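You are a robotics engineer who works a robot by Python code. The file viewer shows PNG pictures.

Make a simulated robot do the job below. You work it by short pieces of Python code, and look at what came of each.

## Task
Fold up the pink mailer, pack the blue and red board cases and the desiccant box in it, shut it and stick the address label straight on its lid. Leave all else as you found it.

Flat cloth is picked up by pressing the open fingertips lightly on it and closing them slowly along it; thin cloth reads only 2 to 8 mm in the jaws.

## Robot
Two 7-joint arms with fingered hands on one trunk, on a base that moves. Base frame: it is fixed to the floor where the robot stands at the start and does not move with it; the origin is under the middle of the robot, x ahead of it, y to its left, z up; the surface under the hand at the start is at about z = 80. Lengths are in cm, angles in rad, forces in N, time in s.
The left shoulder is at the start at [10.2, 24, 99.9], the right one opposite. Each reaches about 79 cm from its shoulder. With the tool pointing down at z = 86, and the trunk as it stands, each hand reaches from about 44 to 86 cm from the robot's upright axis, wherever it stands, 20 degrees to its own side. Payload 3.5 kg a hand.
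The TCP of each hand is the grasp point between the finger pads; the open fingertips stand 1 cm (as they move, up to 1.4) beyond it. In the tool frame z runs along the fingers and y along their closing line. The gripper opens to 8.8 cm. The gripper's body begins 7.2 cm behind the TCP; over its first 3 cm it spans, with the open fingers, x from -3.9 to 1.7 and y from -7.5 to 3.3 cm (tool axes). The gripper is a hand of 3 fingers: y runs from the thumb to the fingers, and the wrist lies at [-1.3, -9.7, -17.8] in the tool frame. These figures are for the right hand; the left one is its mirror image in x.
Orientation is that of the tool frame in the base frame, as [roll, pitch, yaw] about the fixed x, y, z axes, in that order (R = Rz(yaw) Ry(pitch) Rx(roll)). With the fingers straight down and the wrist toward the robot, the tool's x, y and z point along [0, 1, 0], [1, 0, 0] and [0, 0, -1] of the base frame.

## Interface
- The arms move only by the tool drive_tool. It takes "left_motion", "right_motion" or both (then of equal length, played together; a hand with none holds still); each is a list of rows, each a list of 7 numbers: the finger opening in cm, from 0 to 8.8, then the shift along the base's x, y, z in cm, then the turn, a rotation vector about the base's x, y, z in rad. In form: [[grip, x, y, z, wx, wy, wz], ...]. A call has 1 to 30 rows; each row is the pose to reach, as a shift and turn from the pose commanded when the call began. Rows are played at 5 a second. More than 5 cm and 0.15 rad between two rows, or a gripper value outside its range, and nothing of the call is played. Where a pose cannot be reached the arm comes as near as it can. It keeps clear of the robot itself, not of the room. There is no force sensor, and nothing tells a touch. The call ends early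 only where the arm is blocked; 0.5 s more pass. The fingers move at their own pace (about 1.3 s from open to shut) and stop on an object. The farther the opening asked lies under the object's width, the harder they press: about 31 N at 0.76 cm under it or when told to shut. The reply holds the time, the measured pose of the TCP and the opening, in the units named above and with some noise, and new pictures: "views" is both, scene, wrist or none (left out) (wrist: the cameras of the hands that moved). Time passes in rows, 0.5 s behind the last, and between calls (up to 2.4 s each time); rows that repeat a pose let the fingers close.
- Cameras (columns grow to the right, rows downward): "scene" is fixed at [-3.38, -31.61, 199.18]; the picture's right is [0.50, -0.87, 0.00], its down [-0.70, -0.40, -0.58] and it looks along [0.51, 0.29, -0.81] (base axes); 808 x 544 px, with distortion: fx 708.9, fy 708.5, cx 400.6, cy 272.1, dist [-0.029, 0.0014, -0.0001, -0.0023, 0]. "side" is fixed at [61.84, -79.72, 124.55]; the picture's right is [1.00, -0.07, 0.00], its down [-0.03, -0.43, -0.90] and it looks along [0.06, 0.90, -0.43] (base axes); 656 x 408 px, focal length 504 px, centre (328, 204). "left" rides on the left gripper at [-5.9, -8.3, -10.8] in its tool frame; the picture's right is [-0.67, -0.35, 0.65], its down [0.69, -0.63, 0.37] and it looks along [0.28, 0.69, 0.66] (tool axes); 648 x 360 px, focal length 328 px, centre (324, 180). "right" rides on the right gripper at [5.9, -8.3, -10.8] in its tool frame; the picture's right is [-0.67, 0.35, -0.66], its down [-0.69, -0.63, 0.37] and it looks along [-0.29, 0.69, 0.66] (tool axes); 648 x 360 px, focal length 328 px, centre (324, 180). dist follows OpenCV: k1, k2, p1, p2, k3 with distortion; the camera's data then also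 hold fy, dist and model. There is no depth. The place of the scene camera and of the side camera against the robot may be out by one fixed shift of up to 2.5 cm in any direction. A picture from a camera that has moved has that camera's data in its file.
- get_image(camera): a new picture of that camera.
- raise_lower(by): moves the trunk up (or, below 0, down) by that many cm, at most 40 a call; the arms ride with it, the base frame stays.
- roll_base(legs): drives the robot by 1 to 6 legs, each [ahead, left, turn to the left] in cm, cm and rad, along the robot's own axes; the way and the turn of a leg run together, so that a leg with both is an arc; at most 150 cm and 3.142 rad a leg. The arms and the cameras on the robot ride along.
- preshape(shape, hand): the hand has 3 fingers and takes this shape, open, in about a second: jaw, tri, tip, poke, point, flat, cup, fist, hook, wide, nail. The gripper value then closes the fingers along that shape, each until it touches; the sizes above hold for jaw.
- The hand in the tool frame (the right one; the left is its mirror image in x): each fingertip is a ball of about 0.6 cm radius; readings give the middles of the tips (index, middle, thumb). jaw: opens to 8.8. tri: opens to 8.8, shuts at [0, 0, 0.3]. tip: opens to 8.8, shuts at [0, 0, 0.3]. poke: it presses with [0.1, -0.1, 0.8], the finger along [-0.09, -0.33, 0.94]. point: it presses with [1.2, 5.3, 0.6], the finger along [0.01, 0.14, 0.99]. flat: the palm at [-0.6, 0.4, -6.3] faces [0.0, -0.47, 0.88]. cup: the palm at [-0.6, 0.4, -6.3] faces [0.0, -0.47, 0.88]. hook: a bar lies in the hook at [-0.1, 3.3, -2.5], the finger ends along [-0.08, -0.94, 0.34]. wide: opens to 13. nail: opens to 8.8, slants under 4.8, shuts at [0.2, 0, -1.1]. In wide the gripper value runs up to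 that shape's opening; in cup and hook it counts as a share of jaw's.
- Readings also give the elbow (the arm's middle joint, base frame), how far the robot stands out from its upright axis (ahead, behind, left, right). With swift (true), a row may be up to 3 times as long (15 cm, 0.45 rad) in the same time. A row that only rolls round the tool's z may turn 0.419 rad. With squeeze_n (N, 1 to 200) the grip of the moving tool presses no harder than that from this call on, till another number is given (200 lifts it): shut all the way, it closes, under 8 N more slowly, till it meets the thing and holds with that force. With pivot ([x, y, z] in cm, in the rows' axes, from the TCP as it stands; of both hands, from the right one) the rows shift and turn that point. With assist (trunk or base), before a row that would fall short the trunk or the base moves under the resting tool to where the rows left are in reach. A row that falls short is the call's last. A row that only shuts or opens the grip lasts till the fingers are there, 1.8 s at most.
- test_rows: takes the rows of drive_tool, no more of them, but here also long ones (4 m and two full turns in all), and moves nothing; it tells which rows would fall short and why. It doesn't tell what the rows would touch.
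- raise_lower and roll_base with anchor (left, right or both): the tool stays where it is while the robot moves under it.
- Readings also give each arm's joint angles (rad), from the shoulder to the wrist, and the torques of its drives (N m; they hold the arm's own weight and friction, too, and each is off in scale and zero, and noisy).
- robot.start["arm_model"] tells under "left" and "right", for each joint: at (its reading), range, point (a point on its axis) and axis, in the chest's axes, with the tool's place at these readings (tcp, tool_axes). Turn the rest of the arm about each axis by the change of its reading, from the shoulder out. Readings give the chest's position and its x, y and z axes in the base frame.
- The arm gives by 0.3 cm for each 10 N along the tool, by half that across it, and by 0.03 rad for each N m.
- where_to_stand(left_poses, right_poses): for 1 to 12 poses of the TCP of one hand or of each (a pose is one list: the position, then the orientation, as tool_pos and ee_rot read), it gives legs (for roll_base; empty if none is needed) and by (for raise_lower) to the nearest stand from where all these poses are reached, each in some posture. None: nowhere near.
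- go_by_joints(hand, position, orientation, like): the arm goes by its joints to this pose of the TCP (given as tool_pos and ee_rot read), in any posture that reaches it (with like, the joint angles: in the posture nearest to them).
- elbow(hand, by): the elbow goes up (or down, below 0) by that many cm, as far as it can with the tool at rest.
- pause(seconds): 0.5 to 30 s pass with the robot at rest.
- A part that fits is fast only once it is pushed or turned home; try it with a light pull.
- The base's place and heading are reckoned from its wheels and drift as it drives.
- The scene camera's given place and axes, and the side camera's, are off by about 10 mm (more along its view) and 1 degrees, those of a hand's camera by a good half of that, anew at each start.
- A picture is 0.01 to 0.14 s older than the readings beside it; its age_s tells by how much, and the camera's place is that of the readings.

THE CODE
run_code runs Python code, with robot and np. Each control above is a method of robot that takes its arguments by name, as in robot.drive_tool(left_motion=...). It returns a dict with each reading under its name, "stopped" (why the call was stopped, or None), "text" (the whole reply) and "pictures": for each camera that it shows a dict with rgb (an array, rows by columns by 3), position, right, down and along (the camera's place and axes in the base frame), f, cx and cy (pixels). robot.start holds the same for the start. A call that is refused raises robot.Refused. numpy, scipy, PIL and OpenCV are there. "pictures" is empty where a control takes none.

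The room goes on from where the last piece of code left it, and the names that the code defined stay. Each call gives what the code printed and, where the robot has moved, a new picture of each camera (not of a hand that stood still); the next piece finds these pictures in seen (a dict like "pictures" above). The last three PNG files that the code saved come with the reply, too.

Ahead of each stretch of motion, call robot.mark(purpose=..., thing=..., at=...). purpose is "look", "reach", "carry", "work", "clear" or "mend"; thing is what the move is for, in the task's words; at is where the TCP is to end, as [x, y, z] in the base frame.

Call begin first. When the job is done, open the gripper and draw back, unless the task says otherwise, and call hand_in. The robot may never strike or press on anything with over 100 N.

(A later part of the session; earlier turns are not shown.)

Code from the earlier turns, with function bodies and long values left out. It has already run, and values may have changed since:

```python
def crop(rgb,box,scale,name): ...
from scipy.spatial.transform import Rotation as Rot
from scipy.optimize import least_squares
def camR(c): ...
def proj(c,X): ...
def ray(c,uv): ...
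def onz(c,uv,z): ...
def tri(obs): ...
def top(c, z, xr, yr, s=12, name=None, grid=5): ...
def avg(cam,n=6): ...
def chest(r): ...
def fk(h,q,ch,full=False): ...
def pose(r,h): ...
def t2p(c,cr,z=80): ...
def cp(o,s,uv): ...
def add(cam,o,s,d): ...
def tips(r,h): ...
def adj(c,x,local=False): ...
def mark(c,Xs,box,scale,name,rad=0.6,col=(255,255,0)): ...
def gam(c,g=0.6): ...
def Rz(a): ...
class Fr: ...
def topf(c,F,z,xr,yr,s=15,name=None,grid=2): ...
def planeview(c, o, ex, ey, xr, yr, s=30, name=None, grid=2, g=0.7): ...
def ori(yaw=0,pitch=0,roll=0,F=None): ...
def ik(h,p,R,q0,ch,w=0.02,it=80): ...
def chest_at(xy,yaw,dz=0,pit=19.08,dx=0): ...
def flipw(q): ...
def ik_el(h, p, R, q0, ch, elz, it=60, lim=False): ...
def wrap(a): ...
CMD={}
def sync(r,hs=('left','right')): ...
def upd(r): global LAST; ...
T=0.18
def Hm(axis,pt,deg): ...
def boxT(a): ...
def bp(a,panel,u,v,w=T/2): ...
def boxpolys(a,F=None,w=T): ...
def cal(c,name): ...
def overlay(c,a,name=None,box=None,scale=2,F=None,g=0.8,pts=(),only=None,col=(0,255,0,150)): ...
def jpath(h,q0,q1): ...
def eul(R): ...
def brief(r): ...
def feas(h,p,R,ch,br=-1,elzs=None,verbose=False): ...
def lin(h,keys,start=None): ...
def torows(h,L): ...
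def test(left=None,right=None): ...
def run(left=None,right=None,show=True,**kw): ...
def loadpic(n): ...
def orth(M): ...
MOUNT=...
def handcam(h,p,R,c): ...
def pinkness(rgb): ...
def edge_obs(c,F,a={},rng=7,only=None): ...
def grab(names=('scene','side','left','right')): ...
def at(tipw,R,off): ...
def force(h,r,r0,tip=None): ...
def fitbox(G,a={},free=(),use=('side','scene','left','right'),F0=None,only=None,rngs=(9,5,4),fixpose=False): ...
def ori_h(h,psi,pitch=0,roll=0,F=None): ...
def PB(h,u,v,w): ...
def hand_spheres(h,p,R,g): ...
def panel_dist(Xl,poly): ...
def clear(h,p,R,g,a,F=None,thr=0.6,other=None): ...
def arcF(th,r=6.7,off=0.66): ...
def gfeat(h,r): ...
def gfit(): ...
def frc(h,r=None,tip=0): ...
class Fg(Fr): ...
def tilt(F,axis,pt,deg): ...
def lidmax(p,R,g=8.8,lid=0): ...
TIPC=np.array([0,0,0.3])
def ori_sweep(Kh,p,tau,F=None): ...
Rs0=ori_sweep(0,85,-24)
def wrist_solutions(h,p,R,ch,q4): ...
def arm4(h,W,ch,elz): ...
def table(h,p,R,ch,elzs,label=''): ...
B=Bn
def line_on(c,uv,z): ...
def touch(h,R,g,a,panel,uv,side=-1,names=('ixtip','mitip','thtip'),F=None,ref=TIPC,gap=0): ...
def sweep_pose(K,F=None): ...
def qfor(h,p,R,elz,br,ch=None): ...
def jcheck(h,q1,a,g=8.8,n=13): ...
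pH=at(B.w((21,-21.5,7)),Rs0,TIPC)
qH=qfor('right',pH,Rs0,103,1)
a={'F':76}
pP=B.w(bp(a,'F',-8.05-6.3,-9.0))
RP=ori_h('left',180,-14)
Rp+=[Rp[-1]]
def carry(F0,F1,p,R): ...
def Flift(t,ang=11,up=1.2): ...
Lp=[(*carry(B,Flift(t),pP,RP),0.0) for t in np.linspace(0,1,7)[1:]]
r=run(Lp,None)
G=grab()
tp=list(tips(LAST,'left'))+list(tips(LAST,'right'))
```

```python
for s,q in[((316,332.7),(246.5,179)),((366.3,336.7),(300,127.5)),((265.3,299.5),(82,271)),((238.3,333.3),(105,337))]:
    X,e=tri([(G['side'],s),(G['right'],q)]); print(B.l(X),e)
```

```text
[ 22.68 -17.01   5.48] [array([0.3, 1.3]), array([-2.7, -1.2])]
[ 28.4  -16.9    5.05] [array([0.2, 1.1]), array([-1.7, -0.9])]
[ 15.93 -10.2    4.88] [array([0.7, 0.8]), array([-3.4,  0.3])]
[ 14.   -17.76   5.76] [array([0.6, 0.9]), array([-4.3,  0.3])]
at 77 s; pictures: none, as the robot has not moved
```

```python
Rs1=ori_sweep(0,85,-22)
Rp=lin('right',[(6,at(B.w((21.3,-10.6,2.3)),Rs1,TIPC),Rs1,0)])
Lp=[(*CMD['left'],0.0)]*6+[(*carry(B,Flift(t),pP,RP),0.0) for t in np.linspace(1,0,6)[1:]]
t=test(Lp,Rp)
robot.mark(purpose='reach',thing='pink mailer, lid',at=Rp[-1][0].tolist())
r=run(Lp,Rp)
G=grab(); tp=list(tips(LAST,'left'))+list(tips(LAST,'right'))
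overlay(G['side'],{'F':76,'K':14},'b.png',(0,150,480,408),3,pts=tp)
overlay(G['right'],{'F':76,'K':14},'a.png',None,2,pts=tp)
```

```text
every row is in reach
left fingertips at the last pose, as now bent (base frame): [[32.5, -24.1, 85.8], [32.4, -25.5, 85.8], [33.3, -24.6, 86.1]]
right fingertips at the last pose, as now bent (base frame): [[63.0, -29.8, 82.9], [63.4, -30.3, 81.6], [63.5, -30.2, 82.4]]
NOTE ["left joints allow a turn about the tool's z of: [3.316, -2.967]", "right joints allow a turn about the tool's z of: [0.873, -0.524]"]
t 79.6 stopped None
left jaw tcp [-9.7  -8.94  6.16] err(B) [-0.12  0.06 -0.04] rot [-0.17 -0.13 -0.04] open 0.01
   tips [[-10.21, -8.42, 5.75], [-10.11, -9.78, 5.79], [-9.24, -8.85, 6.01]] tool [[-0.52, 0.6, 0.27], [0.84, 0.49, 0.26], [-0.09, -0.41, 0.26]]
   q [1.428, 0.169, -1.372, 1.66, 2.18, -1.724, -0.834] tau [11.52, 1.26, 6.15, 1.3, 0.39, 0.04, 0.04] elb [44.89, 1.2, 108.28]
right jaw tcp [ 21.39 -10.97   2.18] err(B) [ 0.06 -0.1  -0.23] rot [ 0.26 -0.25 -0.07] open 0.0
   tips [[21.09, -10.63, 2.5], [21.51, -11.14, 1.34], [21.56, -11.02, 2.09]] tool [[0.43, -0.26, 0.22], [-0.85, 0.11, 0.15], [-0.11, 0.17, -0.02]]
   q [0.831, 0.688, -0.944, 1.084, -0.663, 0.597, 2.573] tau [12.16, 5.38, 5.33, 1.66, 0.32, 0.19, -0.06] elb [26.81, -52.73, 99.19]
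at 80 s; pictures: scene, right, left, side, b.png, a.png
```

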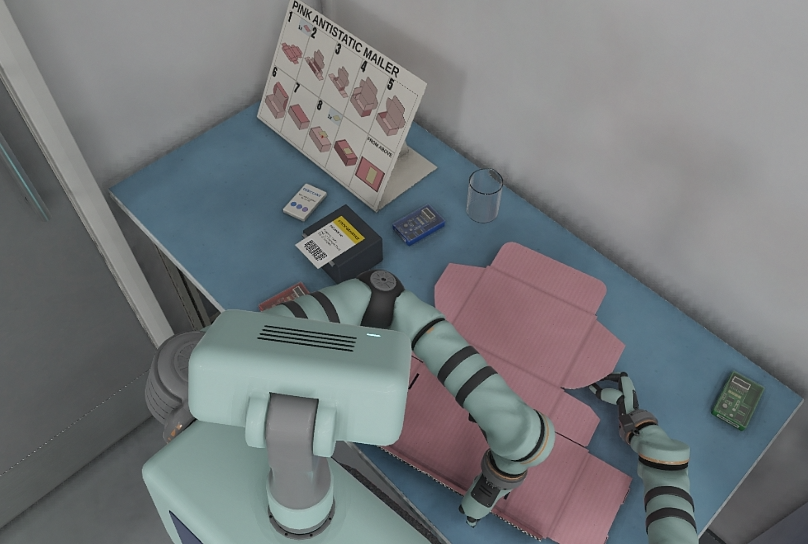

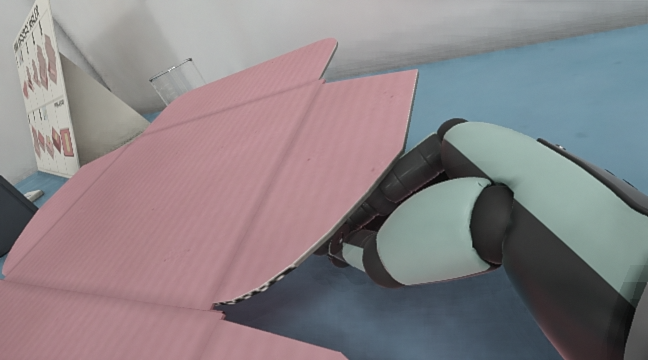

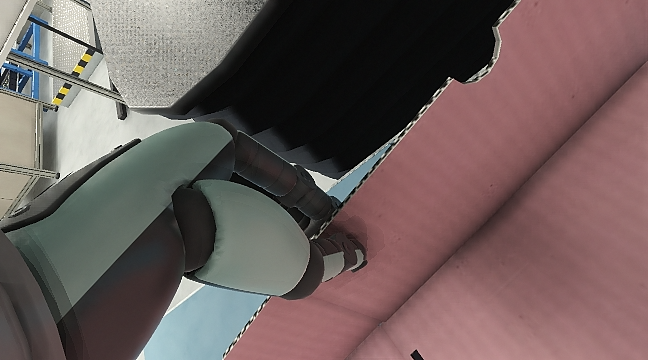

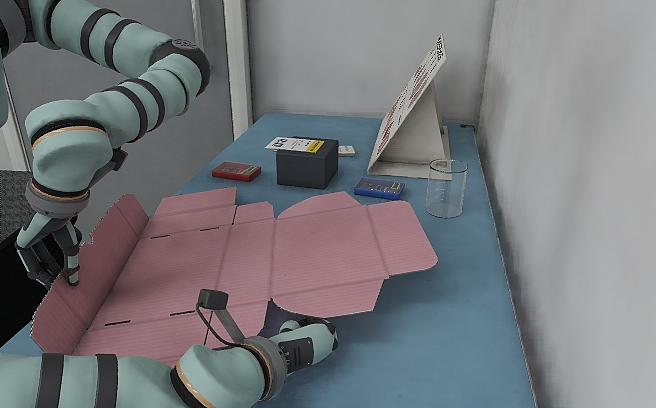

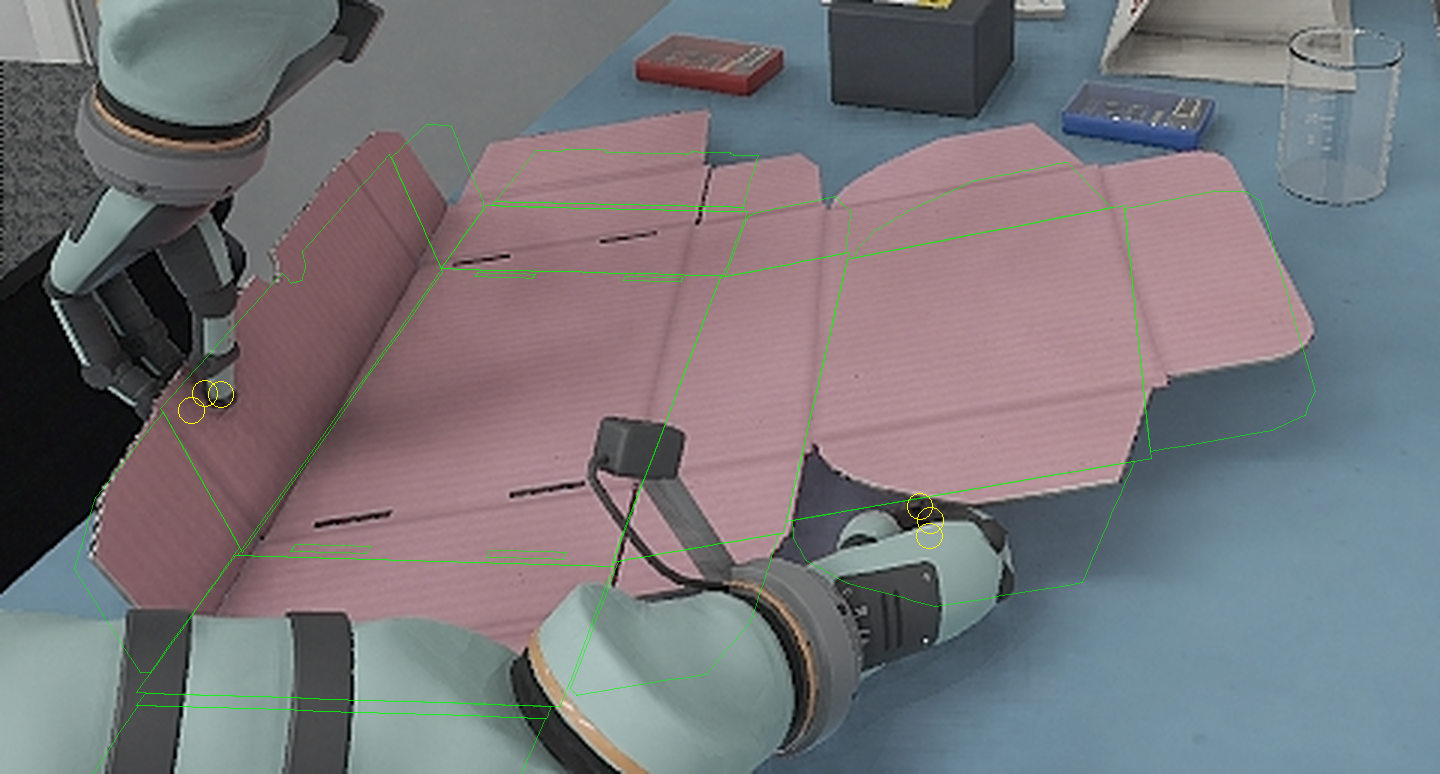

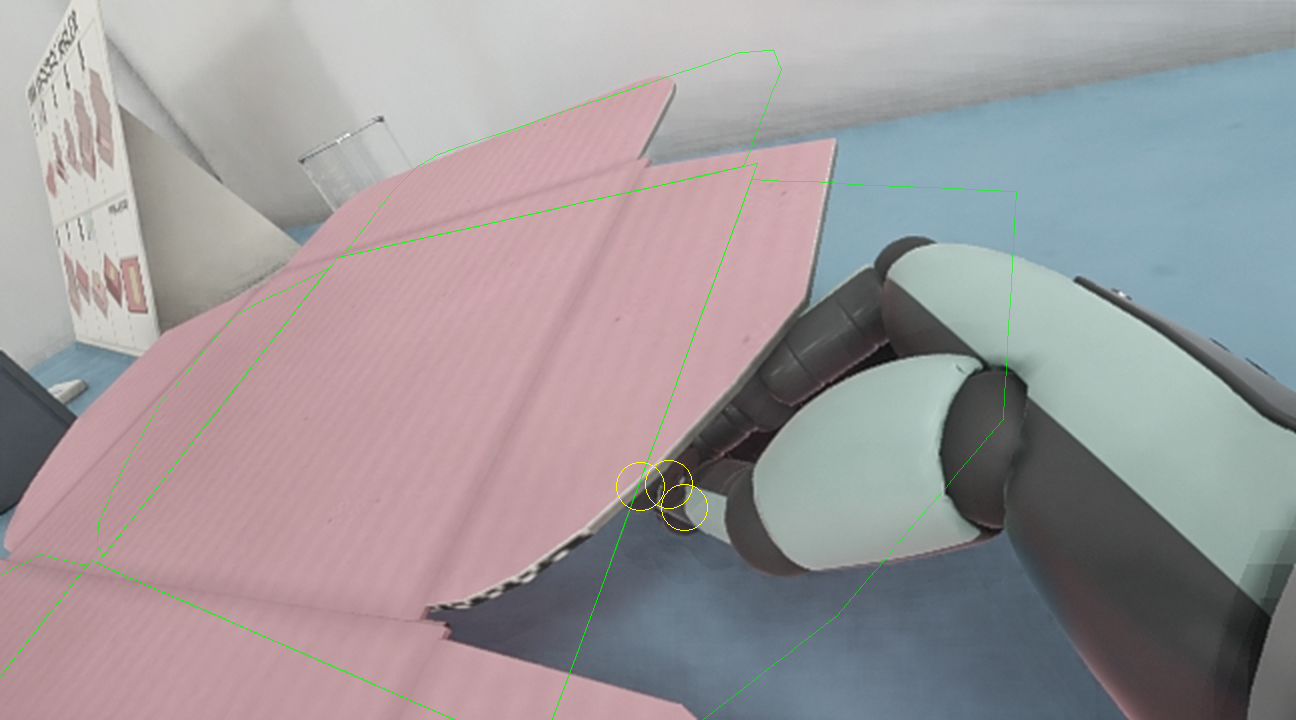

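```python
def fitpts(G,obs,a,free=(),F0=None,dof6=True,prior=30):
    """obs: (cam,panel,(u,v),pixel)"""
    F0=F0 or B
    def mk(x):
        R=F0.R@Rot.from_rotvec(np.radians(x[3:6])).as_matrix(); return Fg(F0.w(x[:3]),R),{**a,**dict(zip(free,x[6:]))}
    x0=np.r_[np.zeros(6),[a.get(k,0) for k in free]]
    sd=np.array([5,5,5,30,30,30] if dof6 is True else [5,5,.001,.001,.001,30] if dof6 is False else [.001]*6)
    def res(x):
        F,aa=mk(x); out=[]
        for c,k,uv,px in obs: out+=list((proj(G[c],F.w(bp(aa,k,*uv,T)))-px)/(2.5 if c in MOUNT else 0.8))
        return np.r_[out,x[:6]/sd,(x[6:]-x0[6:])/prior]
    s=least_squares(res,x0,loss='soft_l1'); F,aa=mk(s.x)
    print('pose',s.x[:6],{k:round(float(aa[k]),1) for k in free},'res',np.abs(s.fun[:2*len(obs)]).reshape(-1,2).max(1).round(1)); return F,aa
sp=lambda u,v:np.array([u/3,150+v/3]); rp=lambda u,v:np.array([u/2,v/2])
obs=[('side','base',(-4.25,-11.72),sp(353,519)),('side','base',(4.25,-11.72),sp(547,489)),('side','base',(-4.25,11.72),sp(481,260)),('side','base',(4.25,11.72),sp(629,237)),
('side','L2',(7.45,28.2),sp(709,111)),('side','L2',(-7.45,28.2),sp(490,143)),('side','WL',(28.35,18.05),sp(1033,124)),('side','WR',(28.35,-18.05),sp(1120,479)),('side','lid',(31.4,-11.3),sp(1167,379)),
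('side','lid',(15.85,-11.3),sp(815,444)),('side','lid',(15.85,11.3),sp(829,207)),('side','FR',(-13.9,-19.7),sp(94,555)),('side','FL',(-13.9,19.7),sp(399,132)),
('right','WR',(28.35,-18.05),rp(834,140)),('right','WR',(22.7,-18.05),rp(804,300)),('right','lid',(31.4,-11.3),rp(648,158)),('right','lid',(15.85,-11.3),rp(428,608))]
F1,a1=fitpts(G,obs,{'F':76},('F','K','lid','WR','L','R'))
print('tips in blank',F1.l(tips(LAST,'right')),F1.l(tips(LAST,'left')))
for k,uv in[('base',(-8,-12)),('base',(-8,12)),('base',(8,-12)),('base',(8,12)),('WR',(22.7,-18.05)),('lid',(22,-11.3))]: print(k,uv,B.l(F1.w(bp(a1,k,*uv,0))))
print(clear('right',*pose(LAST,'right'),0,a1,F=F1,thr=1.5))
overlay(G['side'],a1,'b.png',(0,150,480,408),3,pts=tp,F=F1)
```

```text
pose [-0.34  1.02  1.52 -0.67 -8.08  5.82] {'F': 73.7, 'K': -0.5, 'lid': 2.6, 'WR': 1.3, 'L': 1.7, 'R': 0.0} res [0.2 0.4 0.2 0.3 0.5 0.2 0.4 2.5 0.4 0.2 1.9 0.7 0.9 0.5 0.8 1.6 3.2]
tips in blank [[ 20.06 -13.76  -2.1 ]
 [ 20.26 -14.28  -3.31]
 [ 20.42 -14.18  -2.58]] [[-10.1   -8.48   5.54]
 [-10.13  -9.85   5.56]
 [ -9.14  -9.02   5.66]]
base (-8, -12) [ -7.01 -11.73   0.63]
base (-8, 12) [-9.42 12.14  0.18]
base (8, -12) [  8.75 -10.1    2.86]
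base (8, 12) [ 6.34 13.77  2.41]
WR (22.7, -18.05) [ 23.77 -14.62   5.38]
lid (22, -11.3) [22.44 -7.98  4.98]
['table:mitip 0.69', 'WR:ix2 0.33']
at 80 s; pictures: b.png
```

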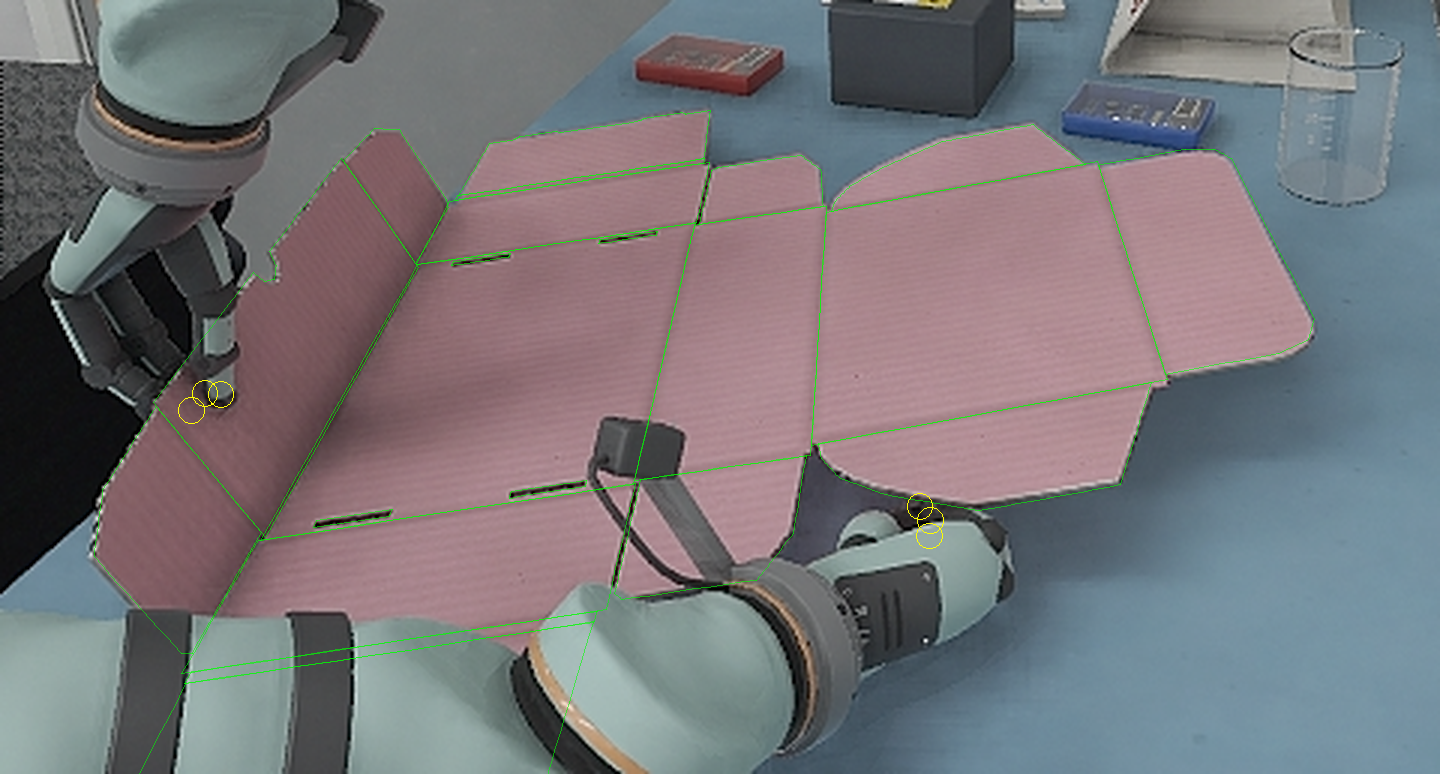

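```python
Rs2=ori_sweep(8,82,-9,Fr(B.o,B.yaw+np.radians(4)))
p2=at(B.w((21.3,-8.6,6.0)),Rs2,TIPC)
print(clear('right',p2,Rs2,0,{},thr=3,F=Fg(B.o-[0,0,10],B.R)))
Rp=lin('right',[(3,at(B.w((21.3,-10.4,5.0)),ori_sweep(5,83,-12),TIPC),ori_sweep(5,83,-12),0),(3,p2,Rs2,0)])
Lp=lin('left',[(2,CMD['left'][0]+B.R@[-0.2,0,-0.65],None,None),(4,CMD['left'][0]+B.R@[-0.6,0,-0.85],None,None)])
t=test(Lp,Rp)
r=run(Lp,Rp)
print(frc('left',tip=None))
G=grab(); tp=list(tips(LAST,'left'))+list(tips(LAST,'right'))
overlay(G['side'],None,'b.png',(0,150,480,408),3,pts=tp)
overlay(G['right'],None,'a.png',None,2,pts=tp)
```

```text
['table:wrist 2.25']
every row is in reach
left fingertips at the last pose, as now bent (base frame): [[31.8, -24.1, 84.9], [31.8, -25.4, 84.9], [32.7, -24.6, 85.2]]
right fingertips at the last pose, as now bent (base frame): [[63.2, -28.0, 86.5], [63.8, -28.1, 85.2], [63.8, -28.2, 86.0]]
NOTE ["left joints allow a turn about the tool's z of: [1.745, -2.793]", "right joints allow a turn about the tool's z of: [0.524, -0.349]"]
t 81.3 stopped None
left jaw tcp [-10.31  -8.88   5.4 ] err(B) [-0.13  0.12  0.05] rot [-0.06 -0.13 -0.04] open 0.01
   tips [[-10.82, -8.36, 4.99], [-10.72, -9.72, 5.03], [-9.97, -8.73, 5.26]] tool [[-0.52, 0.6, 0.27], [0.84, 0.49, 0.26], [-0.15, -0.29, 0.22]]
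   q [1.414, 0.159, -1.384, 1.66, 2.159, -1.714, -0.831] tau [10.8, 1.3, 5.72, 1.68, 0.18, -0.01, 0.03] elb [44.33, 1.07, 107.43]
right jaw tcp [21.34 -8.87  6.1 ] err(B) [-0.02  0.02  0.05] rot [ 0.22  0.12 -0.07] open 0.0
   tips [[20.89, -8.76, 6.57], [21.56, -8.82, 5.26], [21.53, -8.87, 6.02]] tool [[0.55, -0.35, 0.11], [-0.85, 0.11, 0.15], [-0.11, 0.17, -0.02]]
   q [0.852, 0.55, -0.817, 0.866, -0.625, 0.981, 2.255] tau [12.78, 5.51, 4.47, 2.69, 0.45, 0.31, -0.03] elb [28.71, -49.33, 97.83]
[-1.84 -0.44  2.13]
at 81 s; pictures: scene, right, left, side, b.png, a.png
```

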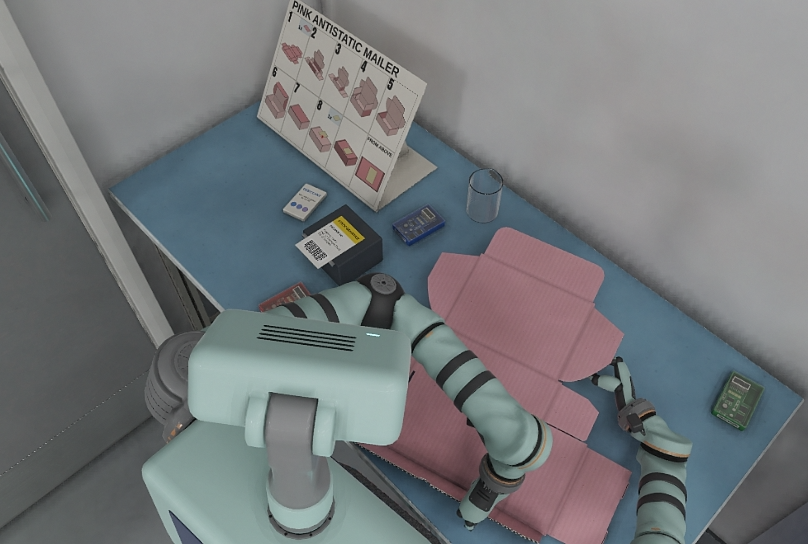

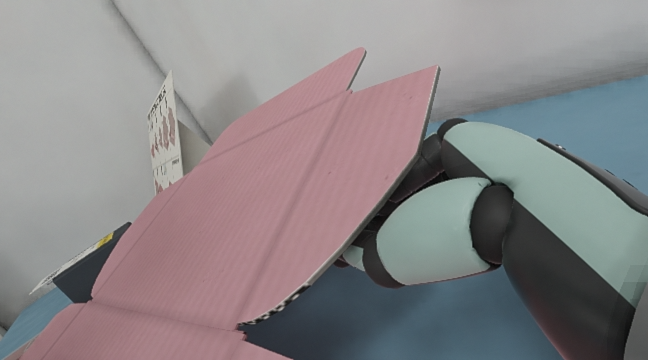

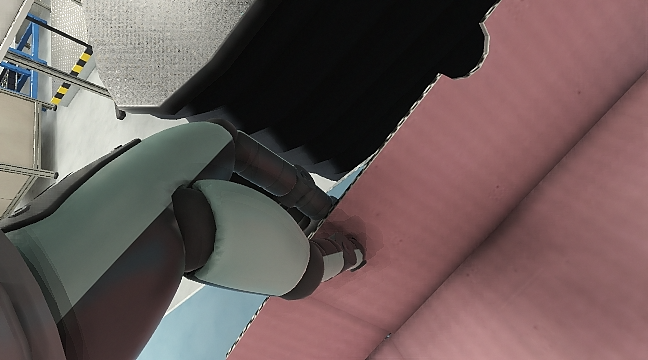

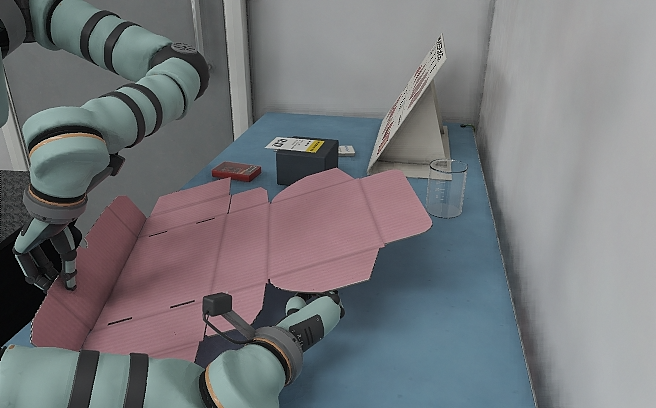

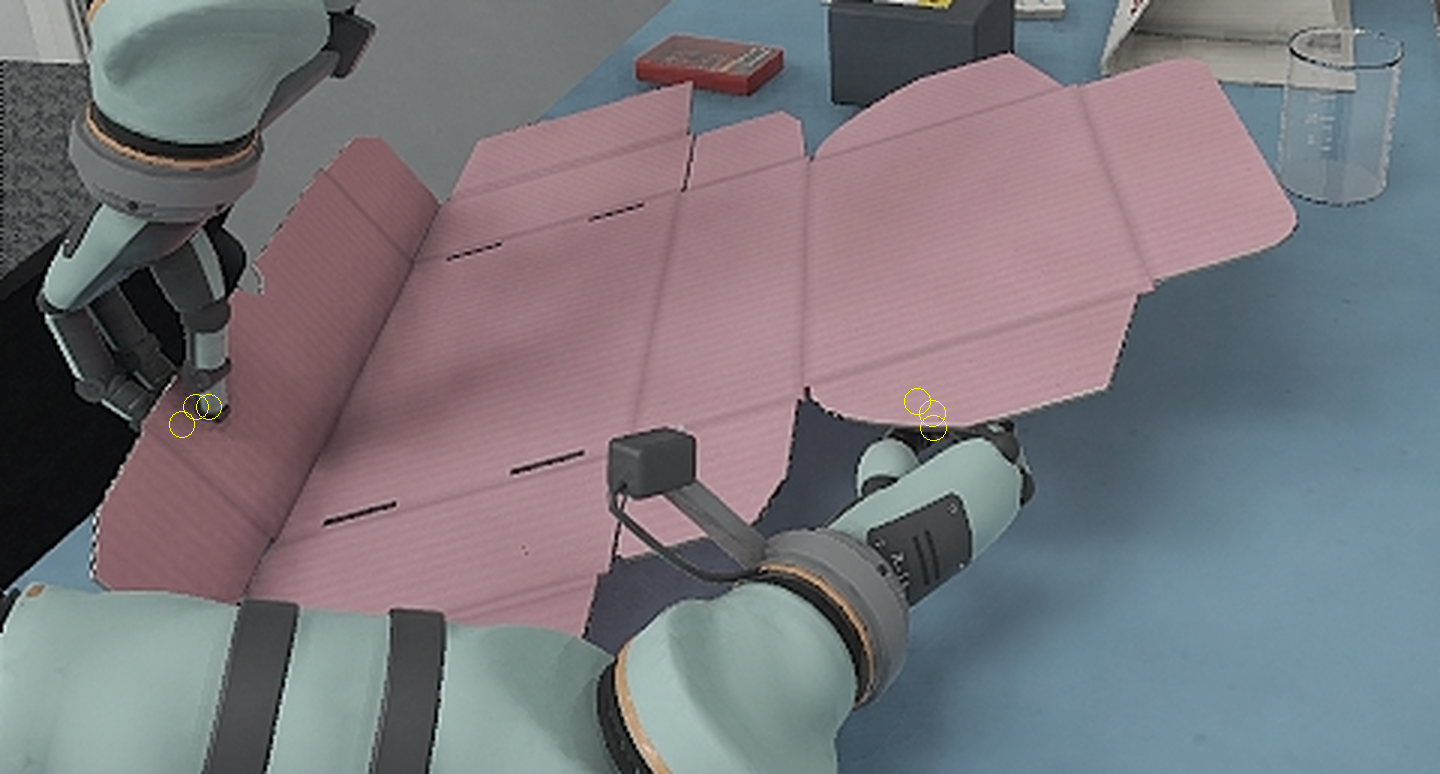

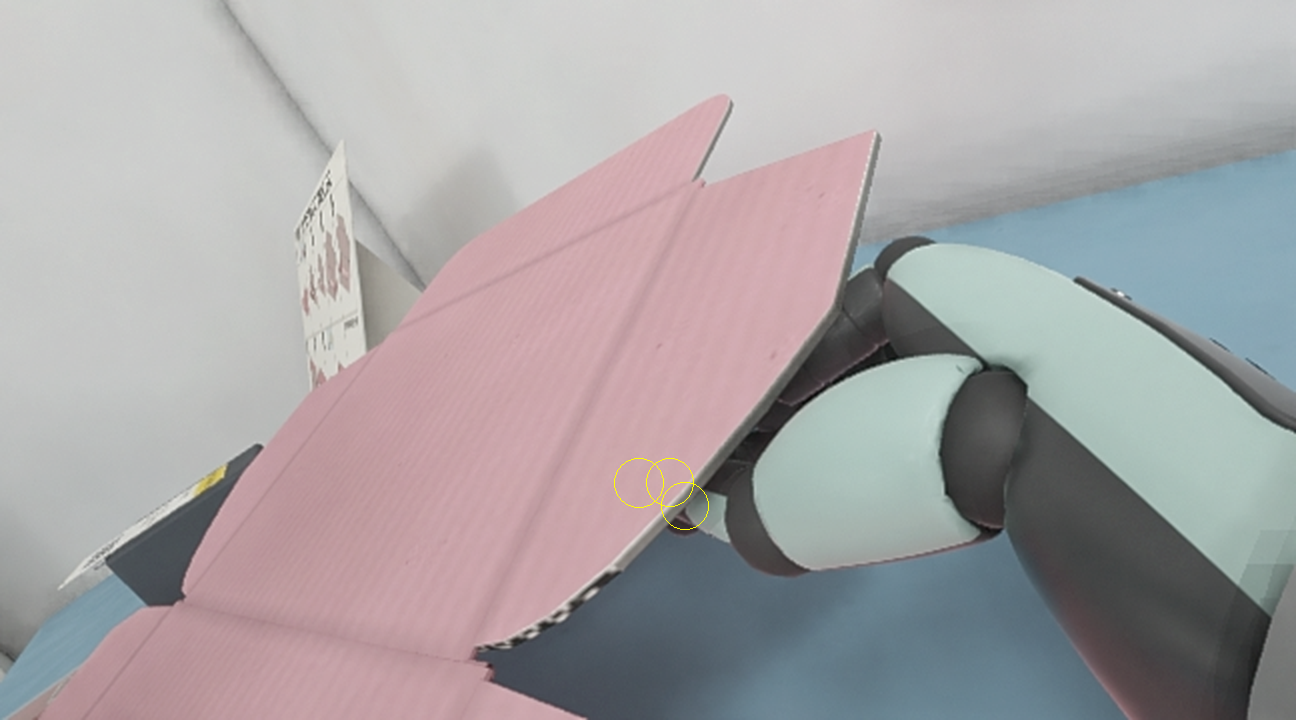

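```python
G=grab()
obs=[('side','base',(-4.25,-11.72),sp(360,513)),('side','base',(4.25,-11.72),sp(547,462)),('side','base',(-4.25,11.72),sp(474,251)),('side','base',(4.25,11.72),sp(617,212)),
('side','L2',(7.45,28.2),sp(691,84)),('side','WL',(28.35,18.05),sp(1011,54)),('side','WR',(28.35,-18.05),sp(1108,386)),('side','lid',(31.4,-11.3),sp(1155,288)),('side','lid',(15.85,-11.3),sp(807,388)),('side','lid',(15.85,11.3),sp(811,158)),
('right','WR',(28.35,-18.05),rp(874,132)),('right','WR',(22.7,-18.05),rp(835,310)),('right','lid',(31.4,-11.3),rp(703,182)),('right','lid',(15.85,-11.3),rp(477,650))]
F2,a2=fitpts(G,obs,dict(F=76),free=('K',))
overlay(G['side'],a2,'s.png',box=(0,60,480,408),scale=2.5,F=F2,pts=list(tips(LAST,'left'))+list(tips(LAST,'right')))
overlay(G['scene'],a2,'c.png',box=(150,100,650,544),scale=2.2,F=F2)
overlay(G['left'],a2,'l.png',scale=2,F=F2)
brief(LAST)
```

```text
pose [ -0.53   1.38   2.27   0.78 -14.87   7.34] {'K': 0.9} res [0.2 0.6 0.1 0.4 0.7 0.3 3.5 1.1 1.5 0.6 1.6 0.7 1.6 4. ]
t 81.3 stopped None
left jaw tcp [-10.31  -8.88   5.4 ] err(B) [-0.13  0.12  0.05] rot [-0.06 -0.13 -0.04] open 0.01
   tips [[-10.82, -8.36, 4.99], [-10.72, -9.72, 5.03], [-9.97, -8.73, 5.26]] tool [[-0.52, 0.6, 0.27], [0.84, 0.49, 0.26], [-0.15, -0.29, 0.22]]
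   q [1.414, 0.159, -1.384, 1.66, 2.159, -1.714, -0.831] tau [10.8, 1.3, 5.72, 1.68, 0.18, -0.01, 0.03] elb [44.33, 1.07, 107.43]
right jaw tcp [21.34 -8.87  6.1 ] err(B) [-0.02  0.02  0.05] rot [ 0.22  0.12 -0.07] open 0.0
   tips [[20.89, -8.76, 6.57], [21.56, -8.82, 5.26], [21.53, -8.87, 6.02]] tool [[0.55, -0.35, 0.11], [-0.85, 0.11, 0.15], [-0.11, 0.17, -0.02]]
   q [0.852, 0.55, -0.817, 0.866, -0.625, 0.981, 2.255] tau [12.78, 5.51, 4.47, 2.69, 0.45, 0.31, -0.03] elb [28.71, -49.33, 97.83]
at 81 s; pictures: s.png, c.png, l.png
```

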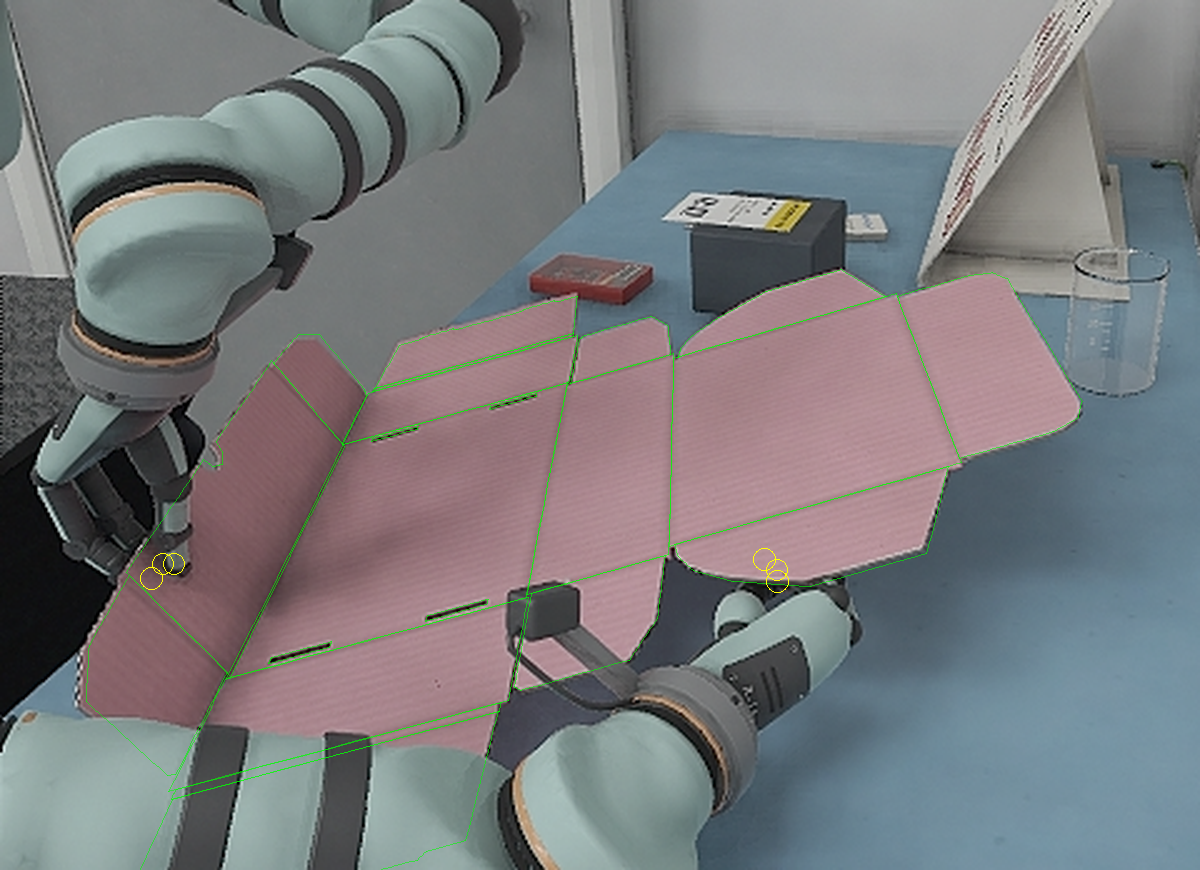

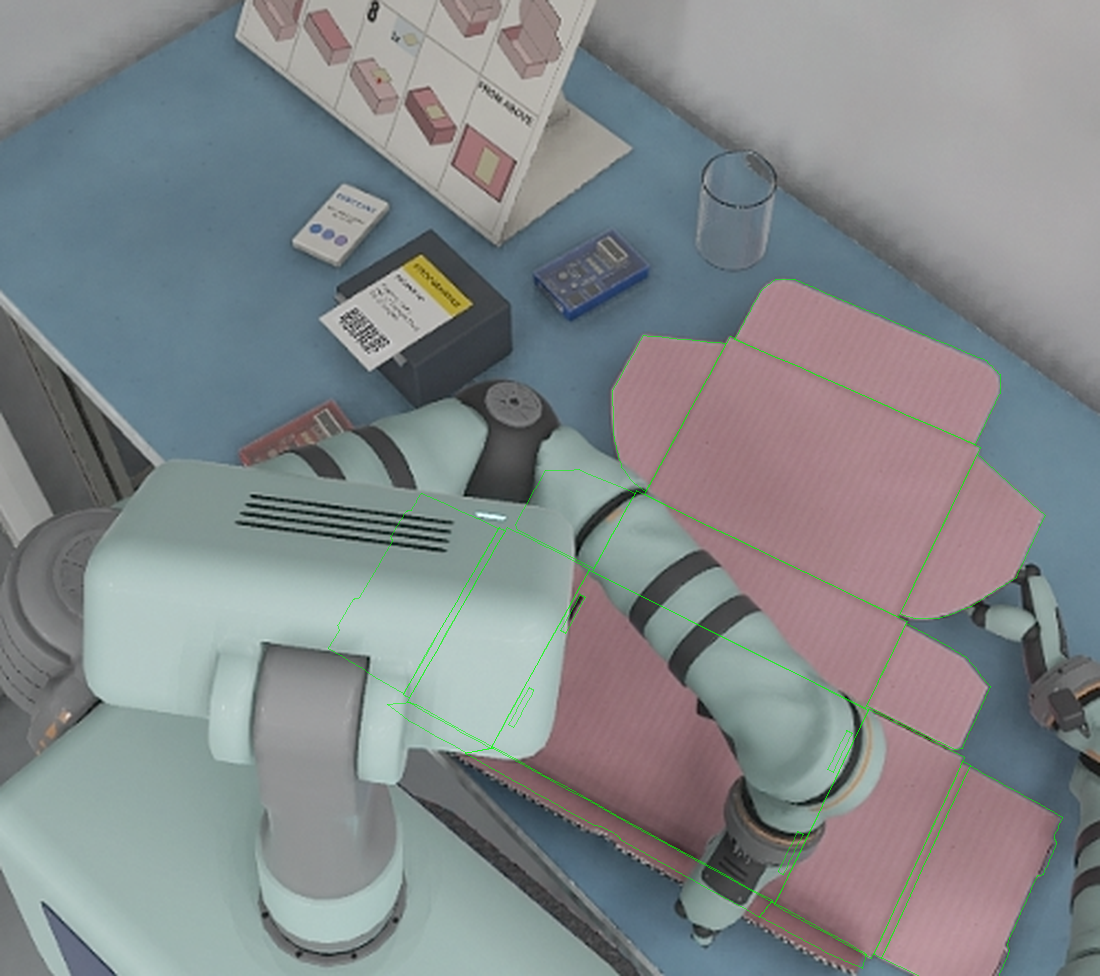

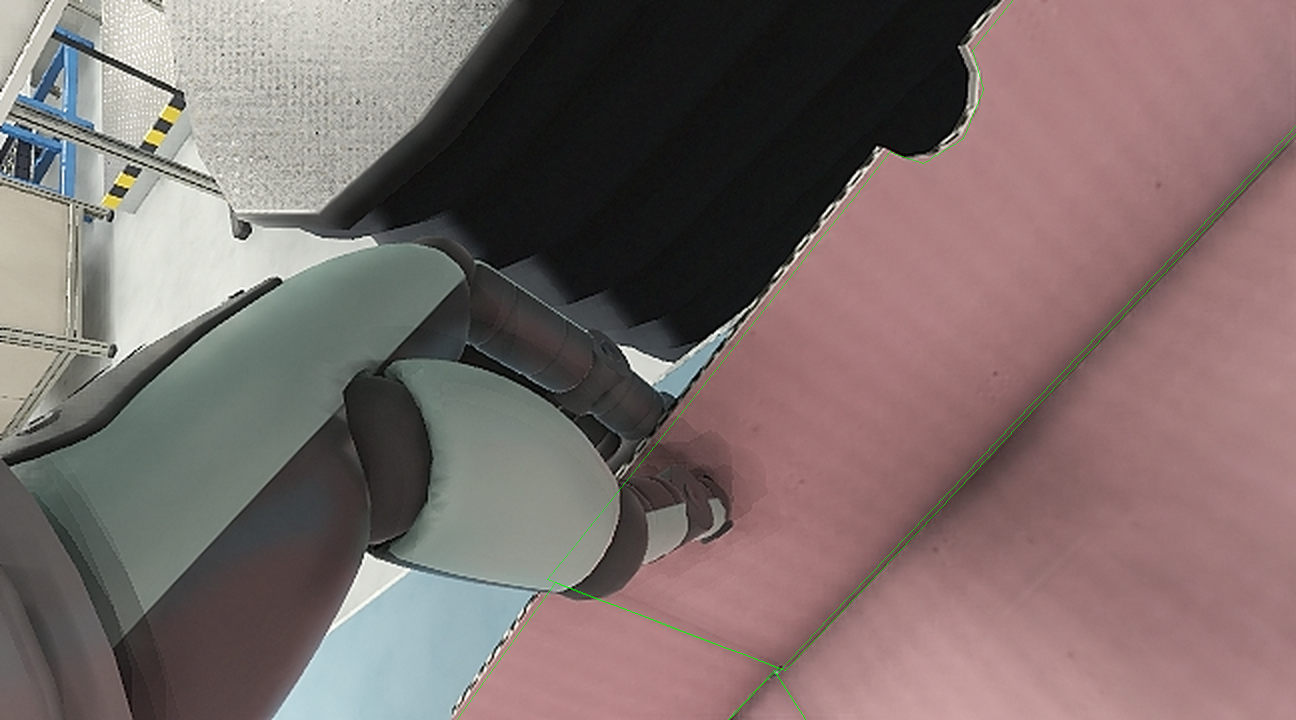

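```python
Bold=B
ex=F2.R[:,1]; yaw=np.arctan2(ex[1],ex[0])-np.pi/2
fc=F2.w((-8.05,0,0)); print('front crease',fc,F2.w((-8.05,12,0)),F2.w((-8.05,-12,0)))
Bn=Fr(np.array([fc[0]+8.05*np.cos(yaw),fc[1]+8.05*np.sin(yaw),Bold.o[2]]),yaw); print(Bn.o,np.degrees(Bn.yaw))
print('right in Bn',Bn.l(CMD['right'][0]),'left',Bn.l(CMD['left'][0]))
pL,RL=CMD['left']
wd=F2.R@boxT(a2)['F'][:3,:3]@np.array([-1,0,0.]); print(wd@Bn.R)
Rh=ori_h('left',82,0,-21,Bn)
def slerp(R0,R1,t): return Rot.from_rotvec(Rot.from_matrix(R1@R0.T).as_rotvec()*t).as_matrix()@R0
Lp=lin('left',[(2,pL,RL,3.0),(2,pL+wd*3.6,RL,3.6),(2,Bn.w((-11,-7,12)),slerp(RL,Rh,0.12),5),(6,Bn.w((-4.5,7,11.5)),slerp(RL,Rh,0.6),8.8),(4,Bn.w((-2.2,12.5,6)),slerp(RL,Rh,0.92),8.8),(2,Bn.w((-2.2,13,2.9)),Rh,8.8)])
print(len(Lp))
for i,(p,R,g) in enumerate(Lp): print(i,Bn.l(p),round(g,1),clear('left',p,R,g,a2,F=F2,other=(*CMD['right'],0)))
print(table('left',Bn.w((-2.2,13,0.5)),Rh,chest(LAST),[95,100,105,110]))
```

```text
front crease [ 35.32 -15.58  80.31] [35.19 -3.58 80.28] [ 35.45 -27.58  80.35]
[ 43.37 -15.49  80.11] 0.6322763324469601
right in Bn [ 20.12 -12.99   6.05] left [-11.16  -9.06   5.35]
[-0.48  0.    0.88]
20
0 [-11.16  -9.06   5.35] 1.5 ['F:thtip 0.28']
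1 [-11.16  -9.06   5.35] 3.0 []
2 [-12.03  -9.05   6.93] 3.3 []
3 [-12.9   -9.05   8.51] 3.6 []
4 [-11.95  -8.02  10.25] 4.3 []
5 [-11.  -7.  12.] 5.0 []
6 [-10.07  -5.    11.93] 5.5 []
7 [-9.14 -3.   11.86] 6.1 []
8 [-8.21 -1.   11.79] 6.6 []
9 [-7.29  1.   11.71] 7.2 []
10 [-6.36  3.   11.64] 7.7 []
11 [-5.43  5.   11.57] 8.3 []
12 [-4.5  7.  11.5] 8.8 []
13 [-4.04  8.1  10.4 ] 8.8 []
14 [-3.58  9.2   9.3 ] 8.8 []
15 [-3.12 10.3   8.2 ] 8.8 []
16 [-2.66 11.4   7.1 ] 8.8 []
17 [-2.2 12.5  6. ] 8.8 []
18 [-2.2  12.75  4.45] 8.8 []
19 [-2.2 13.   2.9] 8.8 ['base:ixtip -0.08', 'L:thtip 0.38']
 | 95 j4=2.4 N[0.8 -1.2 0.1] P[-3.0 1.2 2.5] | 100 j4=2.4 N[0.7 -1.1 0.3] P[-3.1 1.1 2.9] | 105 j4=2.4 N[0.5 -1.0 0.6] P[3.1 1.0 -3.1] | 110 j4=2.4 N[0.3 -0.9 0.9] P[2.9 0.9 -2.7]
None
at 81 s; pictures: none, as the robot has not moved
```

```python
B=Bn
Lp2=Lp+lin('left',[(2,B.w((-2.2,13,1.0)),Rh,8.8),(2,B.w((-2.2,13,0.15)),Rh,8.8)],start=Lp[-1])
r=test(Lp2)
if 'short' not in r['text'] or 'no row' in r['text'].lower() or 'all' in r['text'].lower():
    pass
```

```text
every row is in reach
left fingertips at the last pose, as now bent (base frame): [[40.7, -3.1, 79.7], [41.9, -2.8, 80.1], [40.9, -2.2, 79.9]]
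at 81 s; pictures: scene, side
```

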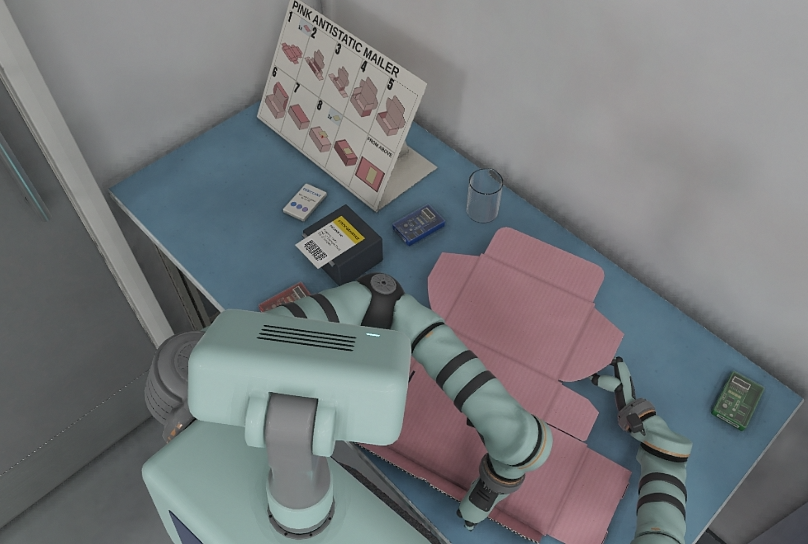

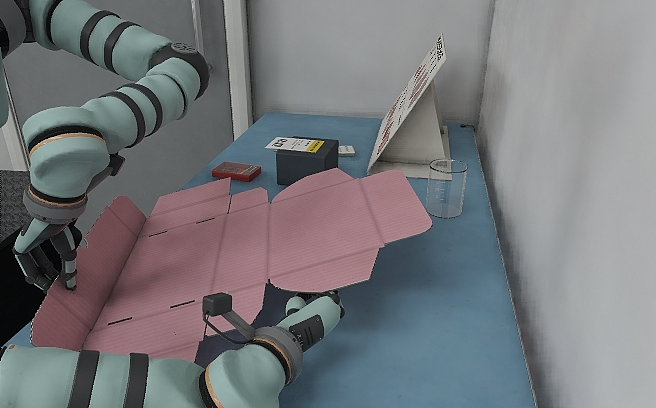

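```python
robot.mark(purpose='reach',thing='pink mailer base (hold it down)',at=B.w((-2.2,13,0.15)).tolist())
r=run(Lp2)
print('force',frc('left',tip=None))
G=grab()
a=dict(F=76,K=20,lid=8)
F3,a3=fitbox(G,a,free=('K','lid'),only=['R','R1','R2','L','L1','L2','KR','KL','WR','WL','flap','lid'],rngs=(14,9,5,4))
overlay(G['side'],a3,'s.png',box=(0,60,480,408),scale=2.5,F=F3,pts=list(tips(LAST,'left'))+list(tips(LAST,'right')))
overlay(G['scene'],a3,'c.png',box=(150,100,650,544),scale=2.2,F=F3)
overlay(G['left'],a3,'l.png',scale=2,F=F3)
```

```text
NOTE ["left joints allow a turn about the tool's z of: [5.411, -1.396]"]
t 87.8 stopped None
left jaw tcp [-2.35 13.07  0.81] err(B) [-0.15  0.07  0.66] rot [-1.13 -0.25  0.15] open 8.68
   tips [[-1.73, 8.31, 0.66], [-0.71, 8.22, 0.93], [-2.96, 18.09, 0.71]] tool [[-0.15, 4.8, 0.21], [0.88, 5.04, 0.32], [0.1, -5.06, 0.04]]
   q [0.195, 0.925, -0.731, 2.424, 0.768, -1.166, 0.124] tau [-1.07, 6.21, -1.14, -1.86, 0.89, -1.11, -0.07] elb [24.46, 33.84, 96.06]
right jaw tcp [ 19.92 -12.89   5.94] err(B) [-0.2   0.1  -0.11] rot [ 0.23  0.09 -0.07] open 0.0
   tips [[19.6, -12.64, 6.28], [20.24, -12.64, 5.07], [20.16, -12.91, 5.84]] tool [[0.42, -0.25, 0.2], [-0.86, 0.22, 0.37], [-0.14, 0.22, -0.02]]
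   q [0.855, 0.545, -0.819, 0.852, -0.625, 0.99, 2.248] tau [14.82, 4.18, 5.45, 3.14, 0.82, 0.76, 0.07] elb [29.06, -49.21, 97.67]
force [-3.2  -0.22 20.23]
n 150 rms 1.13 shift [0.04 0.11 0.38] {'K': 23.8, 'lid': 8.3}
at 88 s; pictures: scene, left, side, s.png, c.png, l.png
```

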